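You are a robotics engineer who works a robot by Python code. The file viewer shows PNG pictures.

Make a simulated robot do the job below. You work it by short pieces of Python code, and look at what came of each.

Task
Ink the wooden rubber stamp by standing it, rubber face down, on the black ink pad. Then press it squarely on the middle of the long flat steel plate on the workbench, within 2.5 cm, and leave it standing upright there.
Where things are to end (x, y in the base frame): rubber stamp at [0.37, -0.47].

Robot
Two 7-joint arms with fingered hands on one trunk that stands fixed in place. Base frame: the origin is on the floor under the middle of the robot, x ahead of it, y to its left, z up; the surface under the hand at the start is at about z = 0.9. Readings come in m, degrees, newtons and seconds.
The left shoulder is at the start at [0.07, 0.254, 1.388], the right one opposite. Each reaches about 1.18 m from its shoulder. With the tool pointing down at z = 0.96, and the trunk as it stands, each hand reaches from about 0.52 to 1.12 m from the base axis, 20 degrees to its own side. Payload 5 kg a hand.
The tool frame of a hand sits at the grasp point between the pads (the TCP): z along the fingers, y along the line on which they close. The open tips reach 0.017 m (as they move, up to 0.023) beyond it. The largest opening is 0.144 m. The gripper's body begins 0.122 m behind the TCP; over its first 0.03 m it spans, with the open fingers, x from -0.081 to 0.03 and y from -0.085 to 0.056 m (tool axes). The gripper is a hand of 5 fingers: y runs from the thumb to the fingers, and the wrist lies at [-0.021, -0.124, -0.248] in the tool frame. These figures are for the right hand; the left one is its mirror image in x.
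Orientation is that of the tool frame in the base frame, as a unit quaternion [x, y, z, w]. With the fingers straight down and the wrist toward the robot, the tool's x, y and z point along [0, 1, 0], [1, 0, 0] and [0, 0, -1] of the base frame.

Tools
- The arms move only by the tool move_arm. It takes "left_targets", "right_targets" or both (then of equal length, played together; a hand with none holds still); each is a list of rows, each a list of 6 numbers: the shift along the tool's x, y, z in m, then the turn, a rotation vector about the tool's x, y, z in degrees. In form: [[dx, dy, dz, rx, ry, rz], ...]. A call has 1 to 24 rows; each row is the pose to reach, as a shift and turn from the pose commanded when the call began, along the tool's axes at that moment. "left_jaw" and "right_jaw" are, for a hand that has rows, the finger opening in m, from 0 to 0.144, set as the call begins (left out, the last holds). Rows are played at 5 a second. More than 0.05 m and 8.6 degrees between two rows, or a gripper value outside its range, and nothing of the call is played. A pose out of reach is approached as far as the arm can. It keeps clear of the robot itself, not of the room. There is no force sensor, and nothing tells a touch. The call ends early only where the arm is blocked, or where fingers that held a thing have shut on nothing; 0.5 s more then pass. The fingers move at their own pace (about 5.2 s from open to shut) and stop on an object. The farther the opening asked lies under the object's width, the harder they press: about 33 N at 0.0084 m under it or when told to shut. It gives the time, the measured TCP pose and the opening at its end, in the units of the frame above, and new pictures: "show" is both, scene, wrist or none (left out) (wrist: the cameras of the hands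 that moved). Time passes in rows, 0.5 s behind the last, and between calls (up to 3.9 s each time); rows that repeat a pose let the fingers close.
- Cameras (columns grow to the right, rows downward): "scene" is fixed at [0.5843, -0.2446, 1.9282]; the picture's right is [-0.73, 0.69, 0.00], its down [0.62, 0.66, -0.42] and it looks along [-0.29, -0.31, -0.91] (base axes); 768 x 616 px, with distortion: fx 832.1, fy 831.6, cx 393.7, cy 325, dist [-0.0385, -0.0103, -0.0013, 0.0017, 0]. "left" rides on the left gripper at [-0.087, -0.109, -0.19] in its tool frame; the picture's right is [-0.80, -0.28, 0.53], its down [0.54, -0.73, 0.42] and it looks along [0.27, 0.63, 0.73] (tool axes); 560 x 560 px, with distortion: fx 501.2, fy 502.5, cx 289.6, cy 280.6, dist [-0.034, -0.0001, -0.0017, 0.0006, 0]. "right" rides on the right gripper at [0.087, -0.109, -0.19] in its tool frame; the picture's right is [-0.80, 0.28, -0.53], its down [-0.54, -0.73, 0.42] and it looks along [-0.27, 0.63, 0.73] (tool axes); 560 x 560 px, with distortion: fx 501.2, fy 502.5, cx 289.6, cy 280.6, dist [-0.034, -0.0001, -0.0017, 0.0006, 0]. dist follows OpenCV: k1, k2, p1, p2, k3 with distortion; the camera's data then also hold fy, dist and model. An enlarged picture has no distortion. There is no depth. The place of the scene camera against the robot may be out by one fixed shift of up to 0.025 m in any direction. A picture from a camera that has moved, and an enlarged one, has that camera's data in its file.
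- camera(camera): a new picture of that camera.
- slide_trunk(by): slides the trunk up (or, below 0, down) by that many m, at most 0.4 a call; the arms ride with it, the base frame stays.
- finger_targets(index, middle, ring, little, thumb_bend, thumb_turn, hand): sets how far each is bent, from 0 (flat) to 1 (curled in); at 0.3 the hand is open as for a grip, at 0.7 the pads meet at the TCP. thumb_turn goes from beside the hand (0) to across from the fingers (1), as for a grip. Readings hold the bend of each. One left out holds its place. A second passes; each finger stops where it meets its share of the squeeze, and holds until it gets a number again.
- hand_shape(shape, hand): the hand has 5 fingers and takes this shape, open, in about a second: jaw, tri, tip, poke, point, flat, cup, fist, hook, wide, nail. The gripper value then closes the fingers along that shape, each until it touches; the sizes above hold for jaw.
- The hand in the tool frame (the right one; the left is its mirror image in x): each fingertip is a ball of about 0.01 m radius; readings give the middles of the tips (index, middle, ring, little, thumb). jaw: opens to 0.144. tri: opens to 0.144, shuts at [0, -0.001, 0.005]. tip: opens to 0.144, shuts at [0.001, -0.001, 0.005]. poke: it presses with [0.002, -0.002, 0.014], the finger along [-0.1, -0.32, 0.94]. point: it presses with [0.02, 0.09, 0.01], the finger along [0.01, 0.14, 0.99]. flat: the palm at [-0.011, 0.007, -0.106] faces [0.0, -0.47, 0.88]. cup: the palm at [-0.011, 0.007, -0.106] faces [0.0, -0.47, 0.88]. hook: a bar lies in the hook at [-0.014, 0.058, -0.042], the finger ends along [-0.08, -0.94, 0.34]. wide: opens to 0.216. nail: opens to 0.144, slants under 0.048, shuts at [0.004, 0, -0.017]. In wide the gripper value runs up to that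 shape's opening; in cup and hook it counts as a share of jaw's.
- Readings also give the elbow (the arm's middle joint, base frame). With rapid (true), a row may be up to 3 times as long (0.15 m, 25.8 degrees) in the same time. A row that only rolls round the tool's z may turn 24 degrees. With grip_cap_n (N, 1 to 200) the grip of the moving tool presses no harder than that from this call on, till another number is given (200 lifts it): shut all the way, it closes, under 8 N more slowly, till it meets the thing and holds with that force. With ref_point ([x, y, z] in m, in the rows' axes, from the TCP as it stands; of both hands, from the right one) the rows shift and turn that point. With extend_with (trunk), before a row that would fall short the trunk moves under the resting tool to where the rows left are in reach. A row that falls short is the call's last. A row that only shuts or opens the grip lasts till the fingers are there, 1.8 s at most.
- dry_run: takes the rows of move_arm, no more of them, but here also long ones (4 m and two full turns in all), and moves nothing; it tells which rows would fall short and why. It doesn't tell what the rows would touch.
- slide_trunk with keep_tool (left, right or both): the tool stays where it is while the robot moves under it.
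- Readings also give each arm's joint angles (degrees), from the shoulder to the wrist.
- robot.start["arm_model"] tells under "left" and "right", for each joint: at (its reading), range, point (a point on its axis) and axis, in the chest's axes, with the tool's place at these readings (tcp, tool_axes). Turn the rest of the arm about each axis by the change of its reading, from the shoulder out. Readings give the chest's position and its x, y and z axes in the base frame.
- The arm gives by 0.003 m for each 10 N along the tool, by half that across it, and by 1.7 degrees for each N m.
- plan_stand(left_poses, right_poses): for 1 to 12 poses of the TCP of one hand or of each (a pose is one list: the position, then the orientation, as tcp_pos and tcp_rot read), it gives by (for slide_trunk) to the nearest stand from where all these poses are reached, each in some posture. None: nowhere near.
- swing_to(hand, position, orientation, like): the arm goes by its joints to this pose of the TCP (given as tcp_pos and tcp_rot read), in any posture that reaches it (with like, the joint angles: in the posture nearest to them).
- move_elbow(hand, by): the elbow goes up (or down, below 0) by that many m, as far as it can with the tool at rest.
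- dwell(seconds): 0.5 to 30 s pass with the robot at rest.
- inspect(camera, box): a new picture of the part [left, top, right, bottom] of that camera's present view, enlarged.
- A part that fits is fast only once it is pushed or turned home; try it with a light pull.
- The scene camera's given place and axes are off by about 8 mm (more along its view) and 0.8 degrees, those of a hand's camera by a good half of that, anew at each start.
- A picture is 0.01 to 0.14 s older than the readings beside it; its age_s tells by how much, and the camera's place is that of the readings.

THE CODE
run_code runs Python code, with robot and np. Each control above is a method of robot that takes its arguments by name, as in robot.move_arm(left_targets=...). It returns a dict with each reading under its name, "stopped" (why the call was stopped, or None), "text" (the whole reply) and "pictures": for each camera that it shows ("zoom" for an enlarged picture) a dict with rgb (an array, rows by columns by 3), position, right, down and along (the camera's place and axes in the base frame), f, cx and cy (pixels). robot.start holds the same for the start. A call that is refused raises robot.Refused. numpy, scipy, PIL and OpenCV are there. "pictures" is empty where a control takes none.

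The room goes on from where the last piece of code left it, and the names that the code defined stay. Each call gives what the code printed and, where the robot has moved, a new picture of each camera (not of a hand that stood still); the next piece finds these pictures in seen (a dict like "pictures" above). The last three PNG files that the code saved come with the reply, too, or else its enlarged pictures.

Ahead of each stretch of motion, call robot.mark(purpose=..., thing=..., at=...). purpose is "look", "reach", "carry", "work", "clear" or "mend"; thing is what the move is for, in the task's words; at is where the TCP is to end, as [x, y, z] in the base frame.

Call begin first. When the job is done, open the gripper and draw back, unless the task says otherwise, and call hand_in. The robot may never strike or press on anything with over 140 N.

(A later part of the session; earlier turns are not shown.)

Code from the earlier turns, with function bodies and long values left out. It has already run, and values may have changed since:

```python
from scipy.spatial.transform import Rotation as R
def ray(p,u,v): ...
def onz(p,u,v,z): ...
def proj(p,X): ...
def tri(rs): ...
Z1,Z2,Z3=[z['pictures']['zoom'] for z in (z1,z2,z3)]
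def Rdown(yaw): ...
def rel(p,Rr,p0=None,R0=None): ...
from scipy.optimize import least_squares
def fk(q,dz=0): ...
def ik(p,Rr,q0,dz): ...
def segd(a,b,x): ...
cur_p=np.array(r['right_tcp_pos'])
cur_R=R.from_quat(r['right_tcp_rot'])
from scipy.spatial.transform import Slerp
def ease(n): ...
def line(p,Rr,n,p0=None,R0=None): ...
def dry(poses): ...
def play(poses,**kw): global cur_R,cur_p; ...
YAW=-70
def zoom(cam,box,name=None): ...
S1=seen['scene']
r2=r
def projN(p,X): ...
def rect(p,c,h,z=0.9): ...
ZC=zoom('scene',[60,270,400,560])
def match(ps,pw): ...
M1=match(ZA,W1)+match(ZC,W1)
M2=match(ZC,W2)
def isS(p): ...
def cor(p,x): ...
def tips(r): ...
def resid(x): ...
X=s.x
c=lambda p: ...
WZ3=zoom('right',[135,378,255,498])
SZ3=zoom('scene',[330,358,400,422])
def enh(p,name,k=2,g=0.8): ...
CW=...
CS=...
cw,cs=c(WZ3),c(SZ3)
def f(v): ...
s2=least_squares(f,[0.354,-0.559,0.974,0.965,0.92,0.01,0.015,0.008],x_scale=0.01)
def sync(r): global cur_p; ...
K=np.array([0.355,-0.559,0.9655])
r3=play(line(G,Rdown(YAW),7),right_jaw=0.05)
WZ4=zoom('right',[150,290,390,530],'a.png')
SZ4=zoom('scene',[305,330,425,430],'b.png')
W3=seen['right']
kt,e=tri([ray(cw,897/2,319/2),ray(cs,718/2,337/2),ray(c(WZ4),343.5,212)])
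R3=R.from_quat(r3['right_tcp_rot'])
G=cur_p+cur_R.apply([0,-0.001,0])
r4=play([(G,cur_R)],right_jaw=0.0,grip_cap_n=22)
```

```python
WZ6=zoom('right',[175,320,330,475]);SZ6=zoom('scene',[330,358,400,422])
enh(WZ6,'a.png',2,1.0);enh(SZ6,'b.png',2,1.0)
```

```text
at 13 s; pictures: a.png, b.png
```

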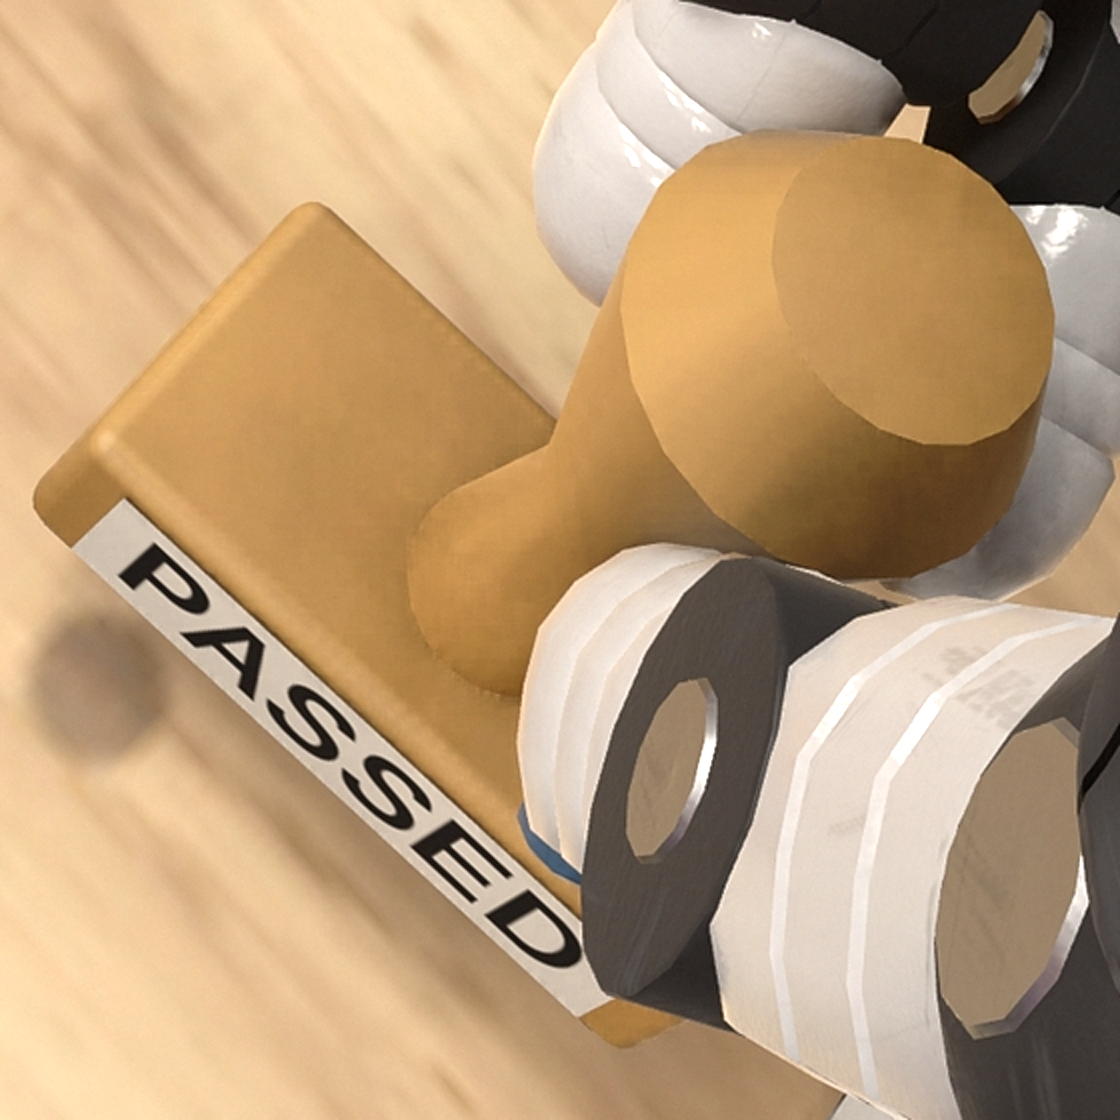

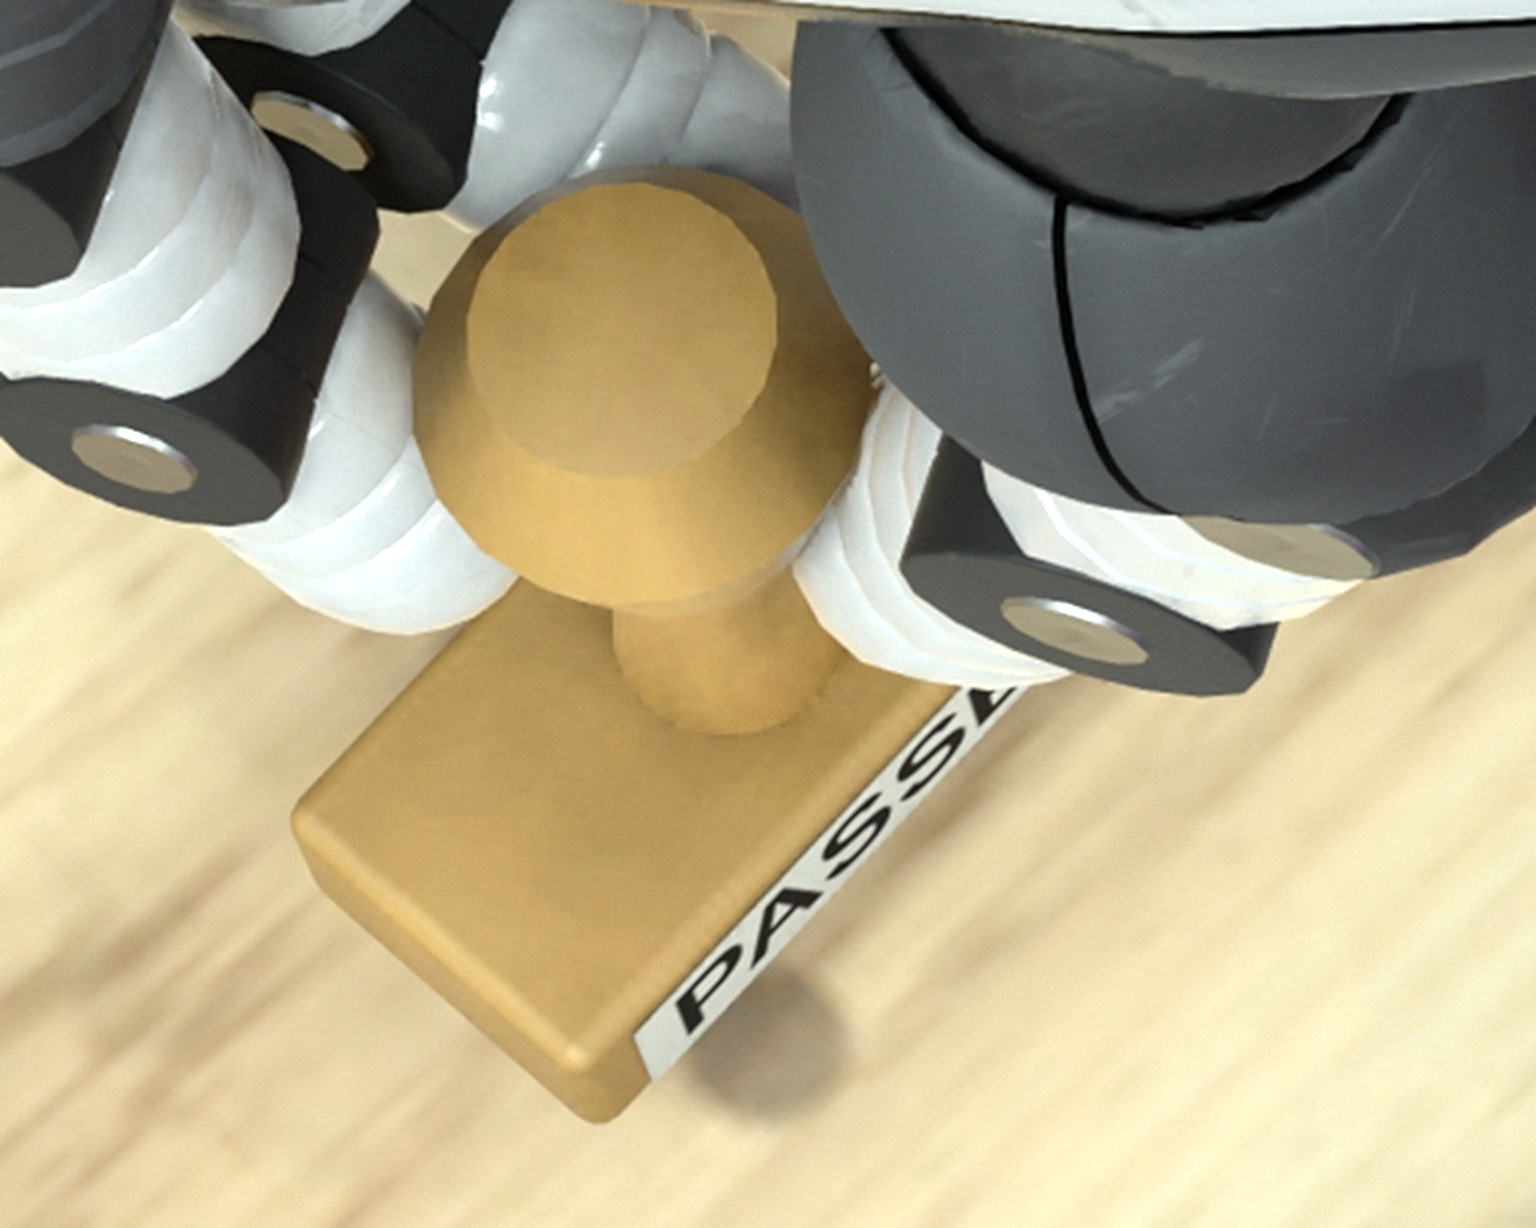

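```python
Z0=0.9025
CIRC=[(s2.x[2+k]-Z0,s2.x[5+k]) for k in range(3)]
def mpts(m):
    L,w,za,zb,a,b,zt=m
    return dict(A=[L,w,za],B=[L,w,zb],C=[-L,w,za],D=[-L,w,zb],E=[a,-b,zt])
def sres(t,Rs,m,views,k2=2):
    o=[];P=mpts(m)
    for p,CC,pts in views:
        for k,cc in enumerate(CC):
            for u in cc:
                oo,d=ray(p,u[0]/k2-.25,u[1]/k2-.25);oo=Rs.inv().apply(oo-t);d=Rs.inv().apply(d)
                q=oo+d*(CIRC[k][0]-oo[2])/d[2];o.append(np.linalg.norm(q[:2])-CIRC[k][1])
        for n,u in pts.items():
            oo,d=ray(p,u[0]/k2-.25,u[1]/k2-.25);o+=list(2*np.cross(Rs.apply(P[n])+t-oo,d))
    return np.array(o)*1000
V0=[(cw,CW,dict(A=(141,386),B=(91,419),C=(614,926),D=(557,946),E=(380,101))),(cs,CS,dict(A=(630,1061),B=(638,1111),C=(1180,581),D=(1183,632),E=(330,822)))]
t0=np.r_[s2.x[:2],Z0]
s3=least_squares(lambda v:sres(t0,R.from_rotvec([0,0,v[0]]),v[1:],V0),[0,0.024,0.014,0.015,0.005,0.028,0.012,0.014],x_scale=0.01);print(s3.x,np.std(s3.fun));MOD=s3.x[1:]
V1=[(c(WZ6),[[(772,235),(786,183),(825,148),(880,136),(935,149),(990,184),(1030,236),(1052,300),(1052,360),(1032,410),(988,440),(925,443),(865,415),(815,365),(782,300)],[(622,300),(628,245),(655,190),(705,148),(760,131),(630,370),(665,450),(720,520),(790,565),(850,579),(915,576),(968,555),(1010,505)],[(408,570),(420,635),(465,683),(510,696),(422,520)]],dict(A=(123,499),B=(73,547),D=(581,1018),E=(313,226))),
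(c(SZ6),[[(467,325),(480,258),(525,207),(585,185),(650,183),(715,205),(760,250),(777,320),(760,390),(710,450),(630,478),(555,462),(495,410)],[(413,380),(430,305),(470,240),(520,205),(580,176),(650,165),(720,174),(790,208),(425,465),(465,540),(530,585),(615,607),(700,597),(780,555),(845,480)],[(612,635),(635,695),(690,730),(750,734),(810,708)]],dict(A=(634,1036),B=(652,1080),E=(314,822)))]
def fitpose(V,t,Rs=R.identity()):
    s=least_squares(lambda v:sres(v[:3],R.from_rotvec(v[3:]),MOD,V),np.r_[t,Rs.as_rotvec()],x_scale=0.01)
    Rs=R.from_rotvec(s.x[3:]);print(s.x[:3],Rs.as_euler('ZYX',degrees=True),'up',Rs.apply([0,0,1]),'rms',np.std(s.fun));return s.x[:3],Rs
fitpose(V1[:1],t0);fitpose(V1[1:],t0);t1,Rs1=fitpose(V1,t0)
```

```text
[-0.0023  0.0249  0.0148  0.0141  0.004   0.0286  0.0109  0.0162] 0.20485731414675998
[ 0.3551 -0.5599  0.9117] [3.883  4.5555 1.2738] up [ 0.0807 -0.0168  0.9966] rms 0.18444694835912773
[ 0.3552 -0.5593  0.9119] [3.8928 4.5118 1.6296] up [ 0.0804 -0.023   0.9965] rms 0.18754436073916825
[ 0.3552 -0.5595  0.9121] [4.0259 4.5361 1.3603] up [ 0.0805 -0.0181  0.9966] rms 0.2153890729104357
at 13 s; pictures: none, as the robot has not moved
```

```python
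sync(r4)
Rh=R.from_quat(r4['right_tcp_rot']);ph=np.array(r4['right_tcp_pos'])
t_in=Rh.inv().apply(t1-ph);R_in=Rh.inv()*Rs1
dR=Rh.inv()*cur_R   # commanded against measured
def hand_for(t,Rs):
    Rr=Rs*R_in.inv();return np.array(t)-Rr.apply(t_in),Rr*dR
def Rz(a): return R.from_euler('z',a,degrees=True)
def arc(ta,Ra,tb,Rb,n,ha,hb):
    ta,tb=np.array(ta),np.array(tb);c1=ta+[0,0,ha];c2=tb+[0,0,hb];sl=Slerp([0,1],R.concatenate([Ra,Rb]));out=[]
    for u in np.arange(1,n+1)/n:
        s=0.7*u+0.3*u*u*(3-2*u)
        out.append(hand_for((1-s)**3*ta+3*s*(1-s)**2*c1+3*s*s*(1-s)*c2+s**3*tb,sl(min(1,s*s*(3-2*s)))))
    return out
PAD=np.array([0.269,-0.667,0.917])
P2=arc(t1,Rs1,PAD+[0,0,0.016],Rz(56),16,0.055,0.03)
q=np.array(r4['right_joint angles'])
for p,Rr in P2[1::2]+[hand_for(PAD,Rz(56))]:
    q,e=ik(p,Rr,q,0.25);pts=fk(q,0.25)[2];print(p,q.round(),pts[3].round(2),round(segd(pts[3],pts[5],np.array([0.093,-0.733,1.115])),3))
d=robot.dry_run(right_targets=[rel(*x) for x in P2])['text'];print(d)
if 'every row is in reach' in d:
    robot.mark(purpose='carry',thing='wooden rubber stamp',at=P2[-1][0].tolist())
    r5=play(P2)
    WZ7=zoom('right',[175,320,330,475]);enh(WZ7,'a.png',2,1.0)
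    WZ8=zoom('right',[100,290,370,560]);enh(WZ8,'b.png',2,0.6)
    SZ7=zoom('scene',[300,240,420,350]);enh(SZ7,'c.png',2,0.7)
```

```text
[ 0.3514 -0.5624  0.9791] [-32.  13.  20. 121. -11. -75.  63.] [-0.14 -0.37  1.23] 0.331
[ 0.3426 -0.5731  0.9925] [-35.  16.  21. 123.  -6. -71.  60.] [-0.16 -0.39  1.25] 0.316
[ 0.3276 -0.5915  1.0021] [-41.  20.  24. 123.   2. -63.  55.] [-0.19 -0.43  1.29] 0.287
[ 0.3089 -0.6146  1.0065] [-49.  27.  27. 121.  12. -51.  49.] [-0.22 -0.48  1.35] 0.249
[ 0.2904 -0.6378  1.0058] [-58.  34.  29. 118.  21. -37.  43.] [-0.23 -0.53  1.41] 0.204
[ 0.2758 -0.6564  1.0007] [-64.  40.  30. 113.  31. -26.  35.] [-0.23 -0.57  1.46] 0.168
[ 0.2672 -0.6674  0.9931] [-64.  39.  31. 110.  45. -22.  16.] [-0.23 -0.57  1.46] 0.145
[ 0.2647 -0.6706  0.9849] [-64.  40.  30. 108.  49. -20.  12.] [-0.23 -0.57  1.46] 0.133
[ 0.2647 -0.6706  0.9689] [-62.  40.  28. 106.  49. -19.  12.] [-0.22 -0.57  1.45] 0.12
every row is in reach
right fingertips at the last pose, as now bent (base frame): [[0.287, -0.663, 0.981], [0.272, -0.685, 0.981], [0.24, -0.704, 1.068], [0.234, -0.72, 1.076], [0.251, -0.665, 0.982]]
stopped None cmd [ 0.2647 -0.6706  0.9849] [ 0.8082  0.5875  0.0412 -0.0024]
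time: 16.9
right_tcp_pos: [0.2635, -0.67, 0.9858]
right_tcp_rot: [0.809, 0.586, 0.04, -0.003]
right_grip_width: 0.0072
right_shape: tri
right_bend: [0.66, 0.7, 1.0, 1.0, 0.68, 1.0]
right_fingertips: [[0.0126, 0.0171, 0.0062], [-0.0114, 0.0084, 0.0046], [-0.0352, -0.0065, -0.0929], [-0.0521, -0.0078, -0.0998], [0.0006, -0.0146, 0.0037]]
right_joint angles: [-66.9, 42.3, 29.5, 109.2, 43.1, -17.9, 20.3]
right_elbow: [-0.2278, -0.5837, 1.4783]
right joints allow a turn about the tool's z of: [290.0, 0.0]
trunk travel left (down, up): [-0.735, 0.205]
chest position: [0.0063, -0.0052, 1.6374]
chest axes: [[1.0, 0.0, -0.0033], [0.0, 1.0, 0.0032], [0.0033, -0.0032, 1.0]]
at 17 s; pictures: scene, right, a.png, b.png, c.png
```

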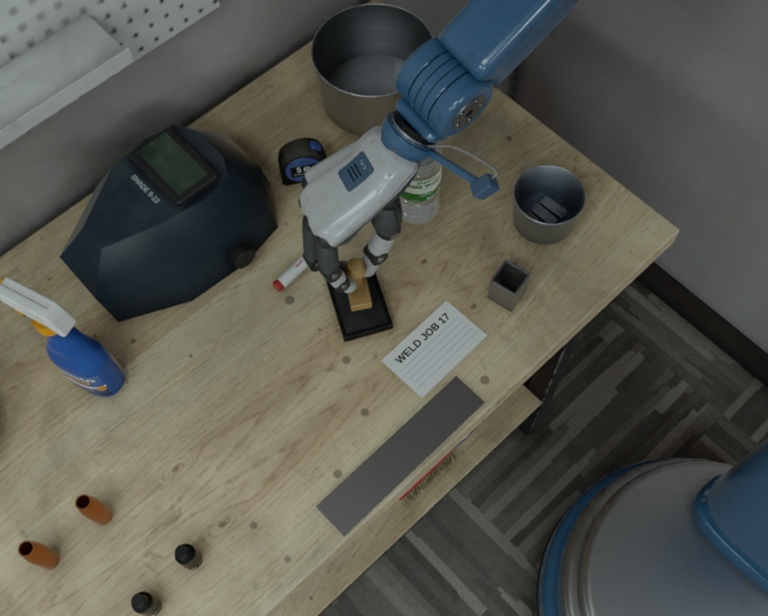

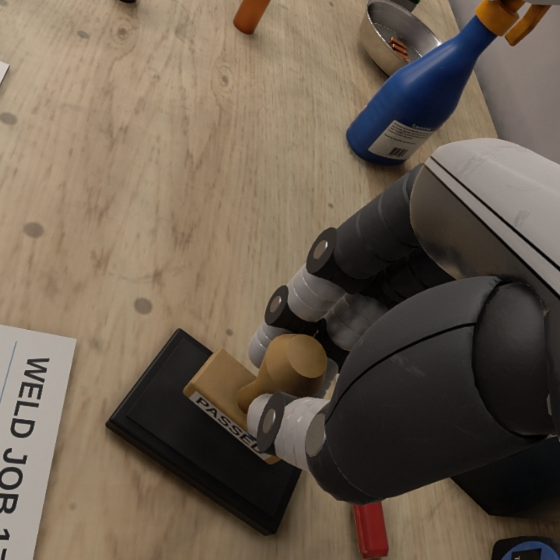

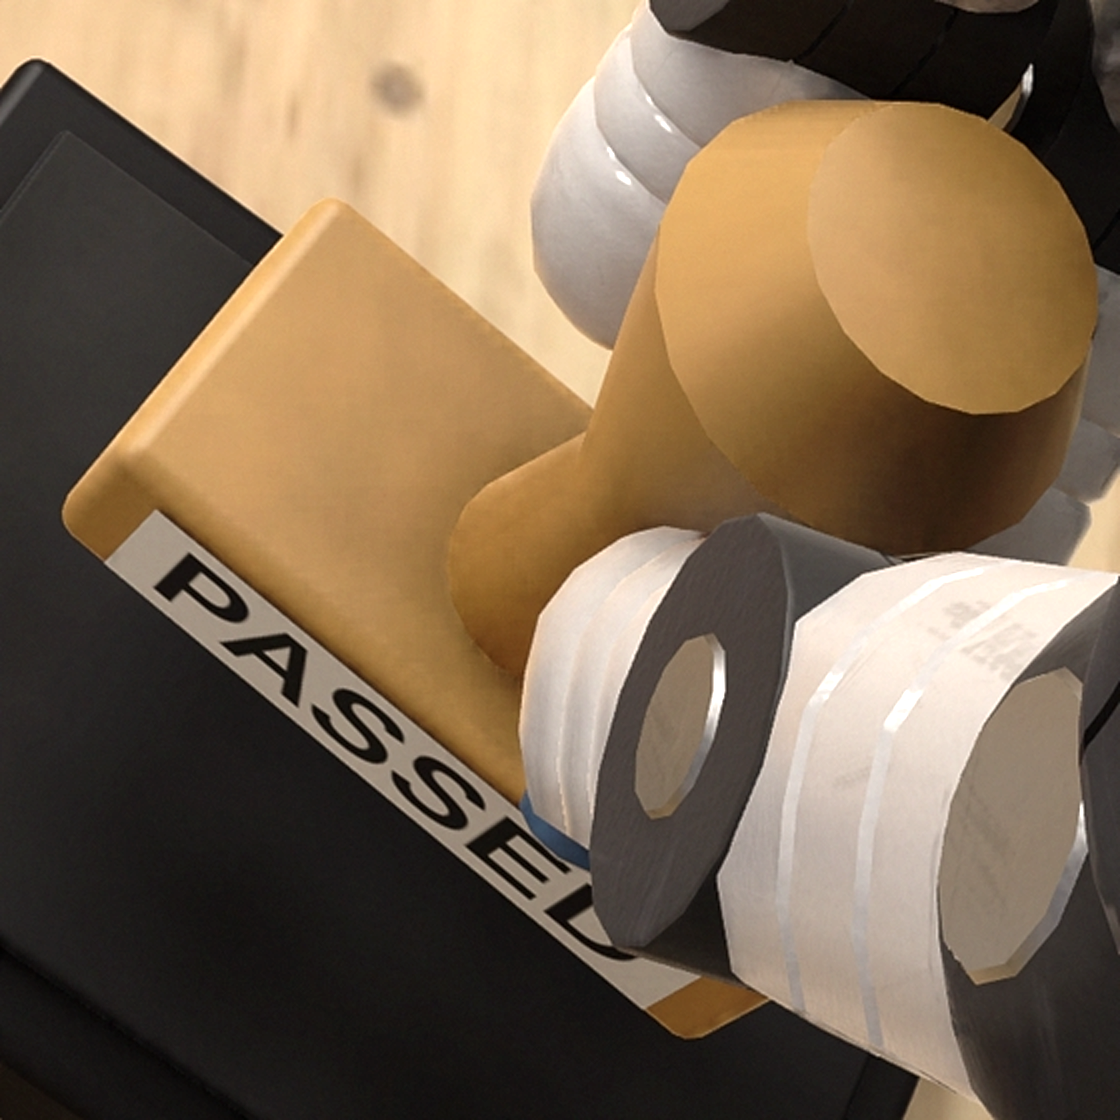

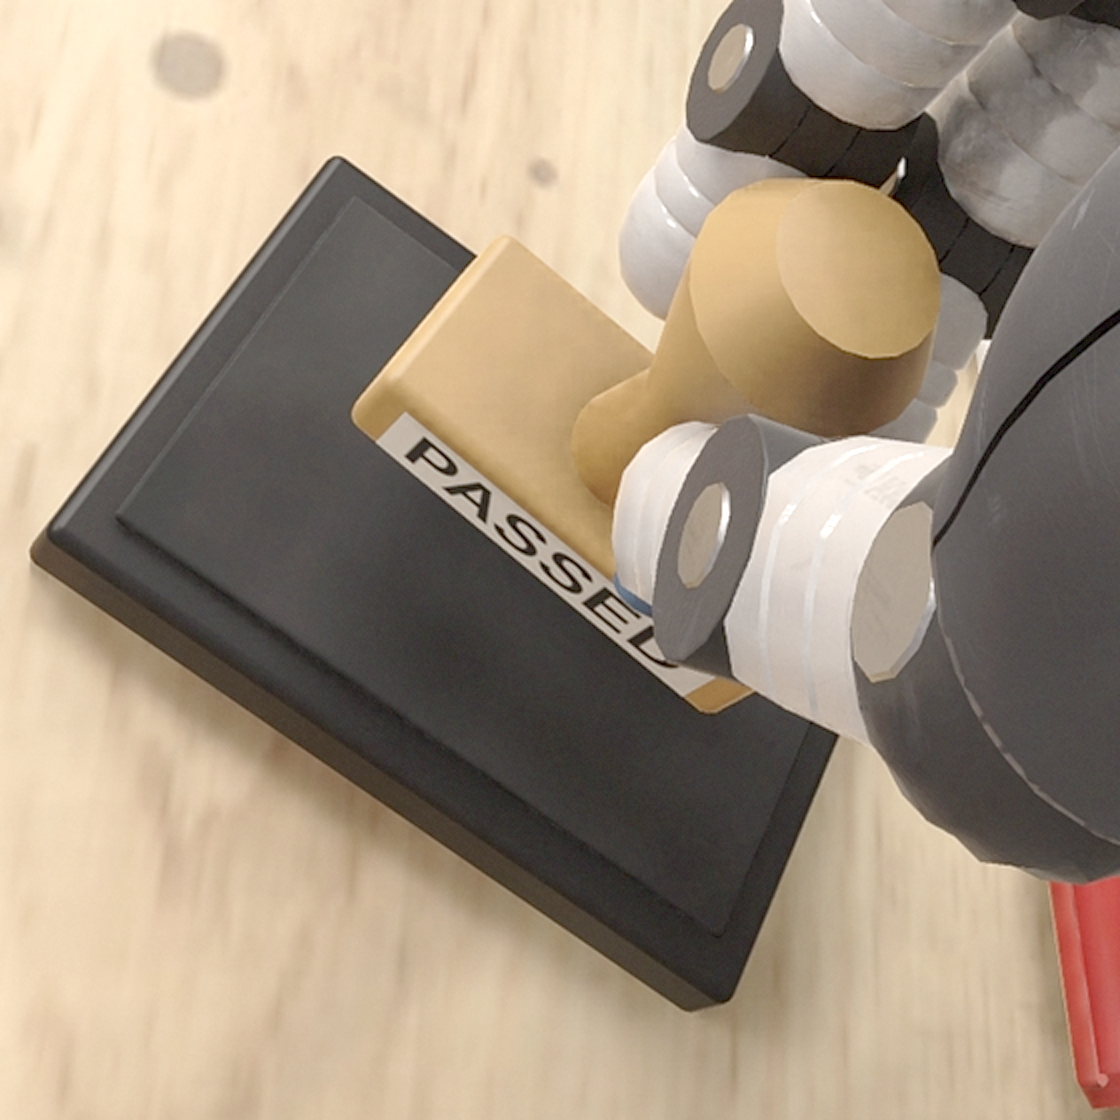

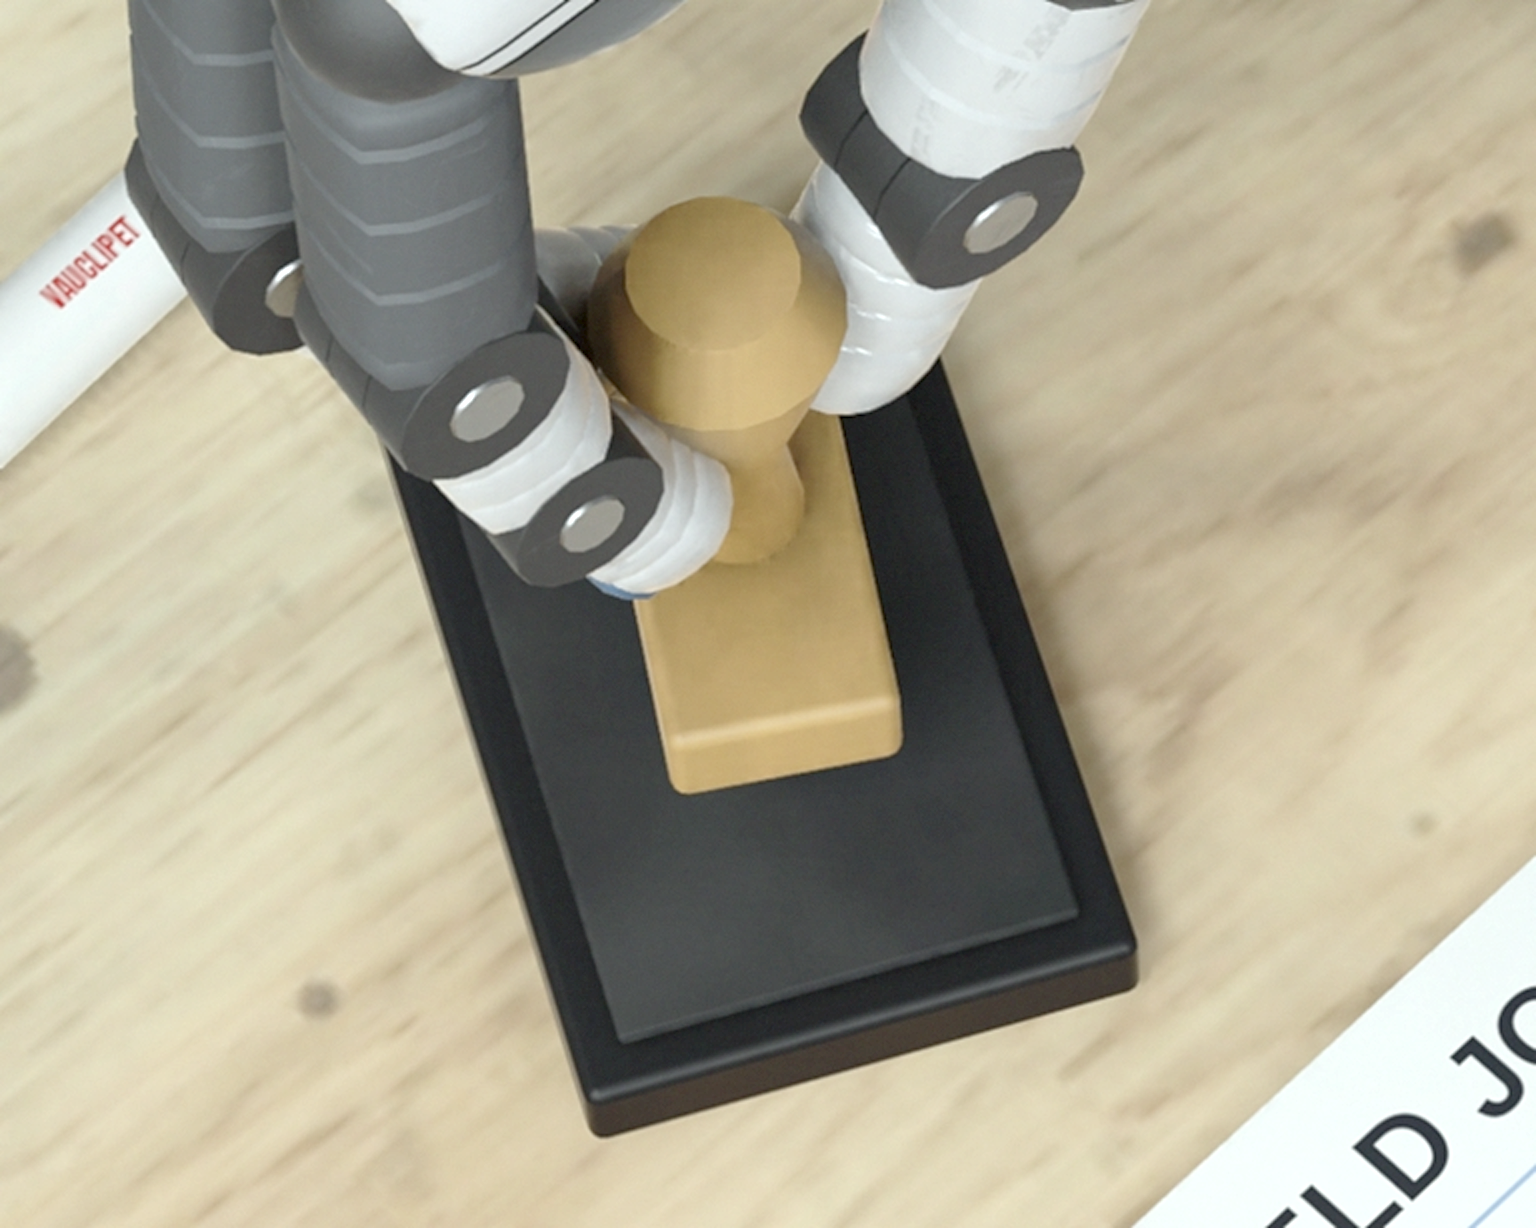

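```python
W5=seen['right'];S5=seen['scene']
ZD=zoom('scene',[100,260,420,560])
M3=match(ZC,W3);M4=match(ZD,W5);MM=M1+M2+M3[::2]+M4[::2];print(len(M3),len(M4))
Xold=X.copy()
s=least_squares(resid,X,x_scale=0.01,loss='soft_l1');print(s.x,np.std(s.fun[13:-21])*1.5)
V2raw=[[(808,200),(820,148),(856,113),(910,101),(970,113),(1027,148),(1070,200),(1095,265),(1097,325),(1075,378),(1030,410),(968,413),(905,385),(852,332),(818,268)],[(656,272),(662,212),(688,162),(735,122),(790,101),(668,345),(705,425),(760,492),(830,540),(960,548),(1015,527),(1057,480)],[(446,560),(458,620),(497,667),(460,510)]]
for X in (Xold,s.x):
    V2=[(c(WZ7),V2raw,dict(A=(157,509),B=(106,561),D=(648,1009),E=(329,222))),
    (c(SZ7),[[(626,272),(645,225),(712,197),(775,215),(801,268),(780,322),(715,350),(650,328)],[(588,330),(846,310),(715,430),(810,395),(640,408)],[(804,505),(745,563),(790,543)]],{})]
    fitpose(V2[:1],PAD,Rz(56));t2,Rs2=fitpose(V2,PAD,Rz(56))
    for a,b in [((619,981),(353,198)),((1078,855),(118,517)),((857,190),(722,932))]:
        print('felt',tri([ray(c(Z2),a[0]/2,a[1]/2),ray(c(WZ8),b[0]/2,b[1]/2)]))
    print('spot',tri([ray(c(Z2),318/2,943/2),ray(c(WZ8),542/2,172/2)]),tri([ray(c(SZ3),410/2,38/2),ray(c(WZ8),188/2,65/2)]))
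print('bottle top',onz(c(S1),418,108,1.115),onz(c(S1),418,202,0.9025))
Rh=R.from_quat(r5['right_tcp_rot']);print('in tool',Rh.inv().apply(onz(c(S1),418,108,1.115)-r5['right_tcp_pos']))
zoom('scene',[340,40,520,230],'a.png');
```

```text
53 68
[ 0.0062 -0.0072  0.004   0.0032 -0.0181 -0.0072  0.0009 -0.0005 -0.0004
  0.0011 -0.0017 -0.01    0.9004] 0.29366840401802474
[ 0.2676 -0.6697  0.9384] [58.4844  1.7277  0.0025] up [0.0158 0.0257 0.9995] rms 0.19837367238081738
[ 0.2674 -0.6694  0.9387] [58.2425  2.1407 -0.174 ] up [0.0171 0.0334 0.9993] rms 0.7052412793717315
felt (array([ 0.3142, -0.6407,  0.9142]), [np.float64(0.0010182251469770091), np.float64(0.0010182251469771253)])
felt (array([ 0.2627, -0.6154,  0.9137]), [np.float64(0.0011365886744736378), np.float64(0.0011365886744734788)])
felt (array([ 0.2201, -0.7014,  0.9159]), [np.float64(0.0015474847606532663), np.float64(0.0015474847606529408)])
spot (array([ 0.3338, -0.6754,  0.9004]), [np.float64(0.0012992992573388903), np.float64(0.0012992992573390221)]) (array([ 0.3375, -0.6168,  0.8998]), [np.float64(0.001083310461044867), np.float64(0.0010833104610448862)])
[ 0.2688 -0.67    0.9374] [58.9446  1.8105 -0.0463] up [0.0156 0.0275 0.9995] rms 0.19838137821411028
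[ 0.2686 -0.6699  0.9377] [58.9328  1.8483 -0.1305] up [0.0147 0.0288 0.9995] rms 0.22661405737721343
felt (array([ 0.3152, -0.6415,  0.9135]), [np.float64(0.00019568411979424506), np.float64(0.00019568411979443265)])
felt (array([ 0.2634, -0.6165,  0.9132]), [np.float64(0.0003506202984868093), np.float64(0.0003506202984868292)])
felt (array([ 0.2216, -0.7035,  0.9144]), [np.float64(0.0007382939747881563), np.float64(0.0007382939747882619)])
spot (array([ 0.3352, -0.6762,  0.8995]), [np.float64(0.00044786177704042964), np.float64(0.0004478617770405389)]) (array([ 0.3383, -0.6174,  0.8991]), [np.float64(0.00027176528794536827), np.float64(0.0002717652879454851)])
bottle top [ 0.1013 -0.7326  1.115 ] [ 0.0969 -0.7331  0.9025]
in tool [-0.1007 -0.1289 -0.142 ]
at 17 s; pictures: a.png
```

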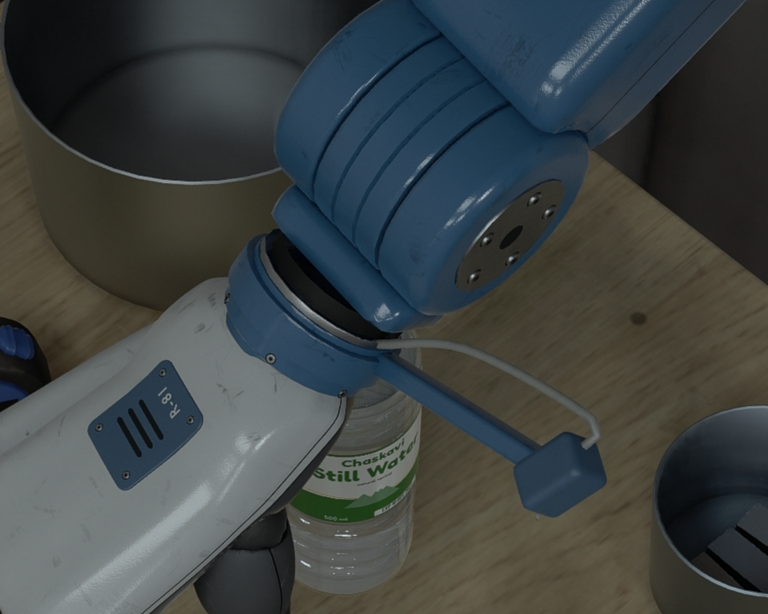

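```python
X=s.x;cw,cs=c(WZ3),c(SZ3)
s2=least_squares(f,s2.x,x_scale=0.01);print(s2.x,np.std(s2.fun))
Z0=X[12];CIRC=[(s2.x[2+k]-Z0,s2.x[5+k]) for k in range(3)];t0=np.r_[s2.x[:2],Z0]
V0=[(cw,)+V0[0][1:],(cs,)+V0[1][1:]]
s3=least_squares(lambda v:sres(t0,R.from_rotvec([0,0,v[0]]),v[1:],V0),s3.x,x_scale=0.01);MOD=s3.x[1:];print(s3.x,CIRC)
t2,Rs2=fitpose(V2,PAD,Rz(56))
def setgrip(r,t,Rs):
    global t_in,R_in,dR
    sync(r);Rh=R.from_quat(r['right_tcp_rot'])
    t_in=Rh.inv().apply(t-cur_p);R_in=Rh.inv()*Rs;dR=Rh.inv()*cur_R
setgrip(r5,t2,Rs2)
PAD=np.array([0.269,-0.670,0.914])
assert abs(t2[2]-0.9377)<0.003
sl=Slerp([0,1],R.concatenate([Rs2,Rz(53)]))
P3=[hand_for(np.r_[t2[:2]+(PAD-t2)[:2]*a,PAD[2]+h],sl(a)) for a,h in [(0.2,0.021),(0.55,0.016),(0.85,0.011),(1,0.0065),(1,0.003),(1,0.0),(1,-0.002),(1,-0.0035)]]
d=robot.dry_run(right_targets=[rel(*x) for x in P3])['text'];print(d)
if 'every row is in reach' in d:
    robot.mark(purpose='work',thing='wooden rubber stamp on the black ink pad',at=P3[-1][0].tolist())
    r6=play(P3)
    WZ9=zoom('right',[175,310,340,475]);enh(WZ9,'a.png',2,0.8)
    SZ9=zoom('scene',[300,240,420,350]);enh(SZ9,'c.png',2,0.7)
```

```text
[ 0.3553 -0.5603  0.9755  0.9655  0.917   0.01    0.015   0.008 ] 0.20855149716365676
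[0.0063 0.0249 0.0146 0.0151 0.005  0.0286 0.0113 0.0168] [(np.float64(0.07515546282701446), np.float64(0.010002881686465796)), (np.float64(0.06509867966591742), np.float64(0.014996230759184132)), (np.float64(0.016628034055393037), np.float64(0.007988158193425465))]
[ 0.2686 -0.6699  0.9364] [58.9231  1.8649 -0.13  ] up [0.0149 0.029  0.9995] rms 0.2195417590525733
every row is in reach
right fingertips at the last pose, as now bent (base frame): [[0.285, -0.666, 0.956], [0.267, -0.685, 0.954], [0.237, -0.707, 1.048], [0.227, -0.722, 1.053], [0.252, -0.665, 0.955]]
stopped None cmd [ 0.263  -0.6709  0.9598] [ 0.837   0.5443  0.0562 -0.0069]
time: 18.9
right_tcp_pos: [0.2654, -0.6719, 0.9588]
right_tcp_rot: [0.836, 0.546, 0.055, -0.006]
right_grip_width: 0.0073
right_shape: tri
right_bend: [0.67, 0.7, 1.0, 1.0, 0.68, 1.0]
right_fingertips: [[0.0135, 0.0141, 0.0051], [-0.0114, 0.0084, 0.0046], [-0.0352, -0.0065, -0.0929], [-0.0521, -0.0078, -0.0998], [0.0001, -0.0121, 0.003]]
right_joint angles: [-61.5, 37.9, 27.7, 106.7, 40.9, -19.5, 22.0]
right_elbow: [-0.2311, -0.5518, 1.4374]
right joints allow a turn about the tool's z of: [280.0, -10.0]
trunk travel left (down, up): [-0.735, 0.205]
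chest position: [0.0062, -0.005, 1.6374]
chest axes: [[1.0, 0.0, -0.0033], [0.0, 1.0, 0.0031], [0.0033, -0.0031, 1.0]]
at 19 s; pictures: scene, right, a.png, c.png
```

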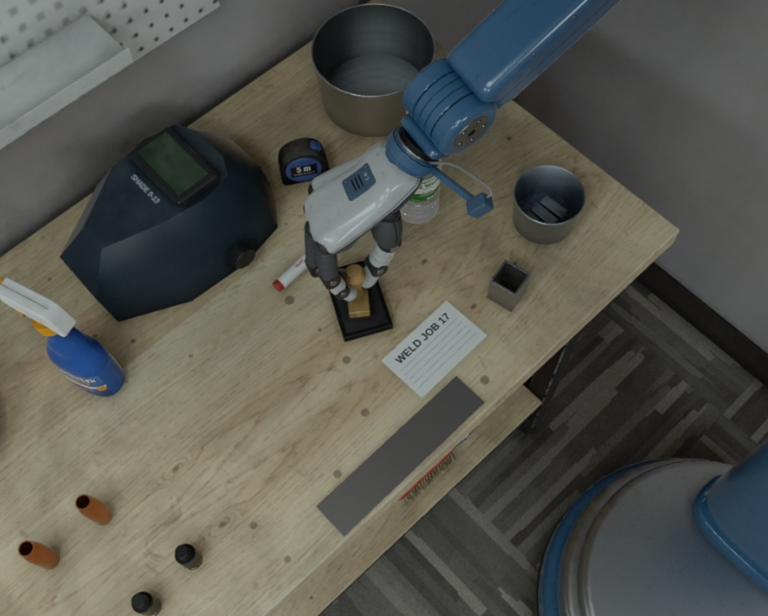

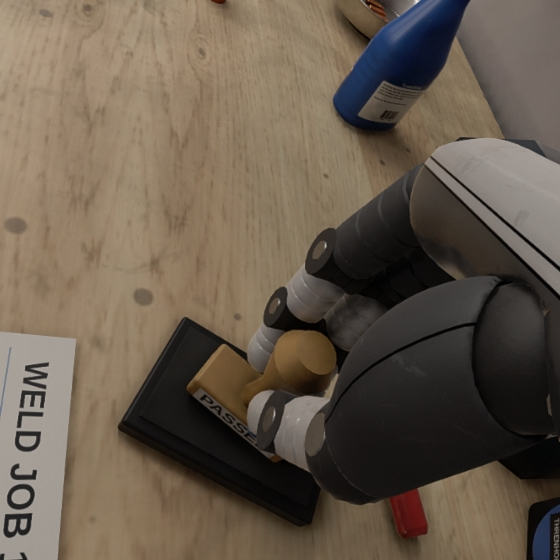

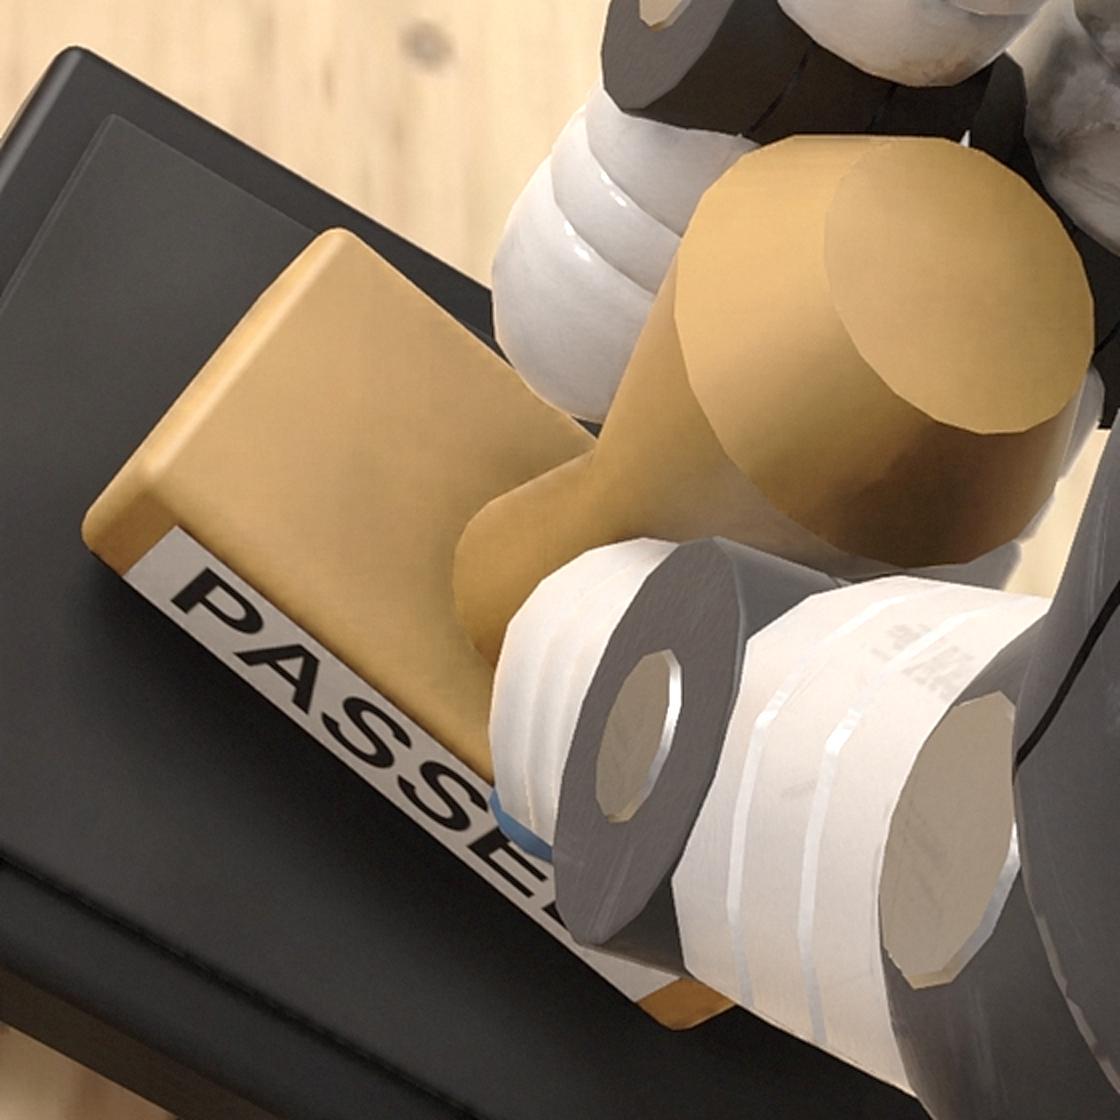

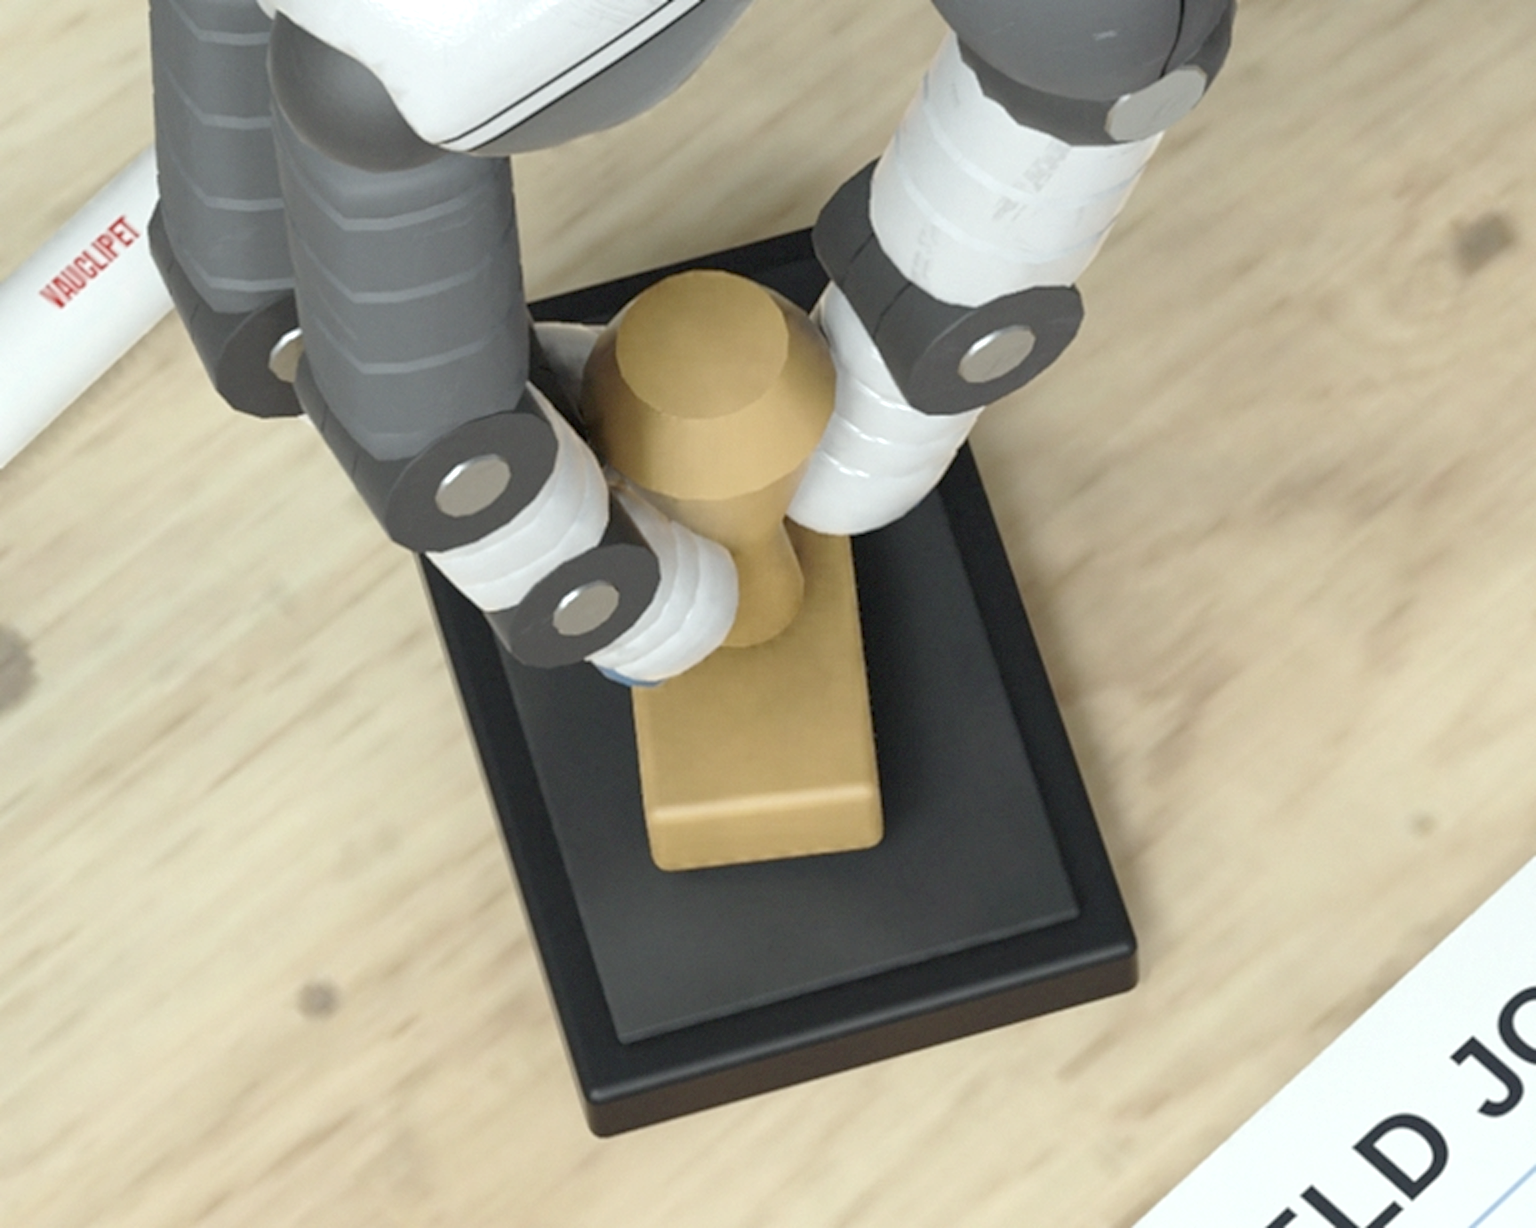

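```python
V3=[(c(WZ9),[[(824,228),(835,180),(870,147),(922,137),(978,149),(1030,184),(1070,235),(1092,295),(1094,350),(1072,400),(1030,429),(975,432),(915,403),(866,352),(834,290)],[(675,298),(681,238),(706,190),(748,154),(797,135),(686,368),(722,448),(775,512),(840,557),(905,568),(960,563),(1015,541),(1055,490)],[(453,575),(463,628),(490,663),(468,522)]],dict(A=(176,526),B=(124,576),D=(635,1002),E=(335,250))),
(c(SZ9),[[(616,345),(638,295),(700,269),(765,290),(789,340),(768,392),(702,419),(638,396)],[(581,400),(836,380),(705,499),(800,465),(630,478)],[(803,590),(745,646),(788,626)]],{})]
fitpose(V3[:1],PAD,Rz(53));t3,Rs3=fitpose(V3,PAD,Rz(53))
Rh=R.from_quat(r6['right_tcp_rot'])
print('tips in stamp frame',Rs3.inv().apply(tips(r6)[[0,1,4]]-t3))
for h in (0.04,0.065): print(Rh.inv().apply(t3+Rs3.apply([0,0,h])-r6['right_tcp_pos']))
# neck profile from wrist silhouette
for u in [(594,452)]:
    o,d=ray(c(WZ9),u[0]/2,u[1]/2);o=Rs3.inv().apply(o-t3);d=Rs3.inv().apply(d);k=-(o[:2]@d[:2])/(d[:2]@d[:2]);q=o+k*d;print('neck',np.linalg.norm(q[:2]),q[2])
```

```text
[ 0.2707 -0.6687  0.9155] [53.8494 -1.3581  0.7993] up [-0.0027 -0.0274  0.9996] rms 0.1803478941400125
[ 0.2705 -0.6684  0.9161] [53.8896 -1.4054  0.7036] up [-0.0045 -0.0271  0.9996] rms 0.19738570118202084
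tips in stamp frame [[ 0.0118 -0.0084  0.0395]
 [-0.0137 -0.0082  0.0379]
 [-0.007   0.0143  0.0392]]
[0.0039 0.0034 0.0033]
[ 0.0057  0.0048 -0.0216]
neck 0.006028873376114067 0.03254189966639984
at 19 s; pictures: none, as the robot has not moved
```

```python
setgrip(r6,t3,Rs3)
sl=Slerp([0,1],R.concatenate([Rs3,Rz(54)]))
P4=[hand_for(t3-[0,0,h],sl(a)) for a,h in [(0.4,0.0015),(0.8,0.0035),(0.8,0.0055),(0.8,0.007)]]
robot.mark(purpose='work',thing='wooden rubber stamp on the black ink pad',at=P4[-1][0].tolist())
r7=play(P4)
WZ10=zoom('right',[175,305,345,475]);enh(WZ10,'a.png',2,0.8)
SZ10=zoom('scene',[300,240,420,350]);enh(SZ10,'c.png',2,0.7)
```

```text
stopped None cmd [ 0.2656 -0.671   0.9519] [0.8367 0.5454 0.0488 0.0012]
time: 20.2
right_tcp_pos: [0.264, -0.6703, 0.9537]
right_tcp_rot: [0.836, 0.547, 0.049, 0.004]
right_grip_width: 0.0048
right_shape: tri
right_bend: [0.7, 0.71, 1.0, 1.0, 0.69, 1.0]
right_fingertips: [[0.0118, 0.0127, 0.0045], [-0.0117, 0.0068, 0.0056], [-0.0352, -0.0065, -0.0929], [-0.0521, -0.0078, -0.0998], [0.0024, -0.0098, 0.0027]]
right_joint angles: [-60.0, 36.2, 27.5, 106.5, 38.4, -20.3, 21.5]
right_elbow: [-0.2332, -0.5415, 1.4256]
right joints allow a turn about the tool's z of: [280.0, -10.0]
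trunk travel left (down, up): [-0.735, 0.205]
chest position: [0.0052, -0.0043, 1.6369]
chest axes: [[1.0, 0.0001, -0.0031], [-0.0001, 1.0, 0.0025], [0.0031, -0.0025, 1.0]]
at 20 s; pictures: scene, right, a.png, c.png
```

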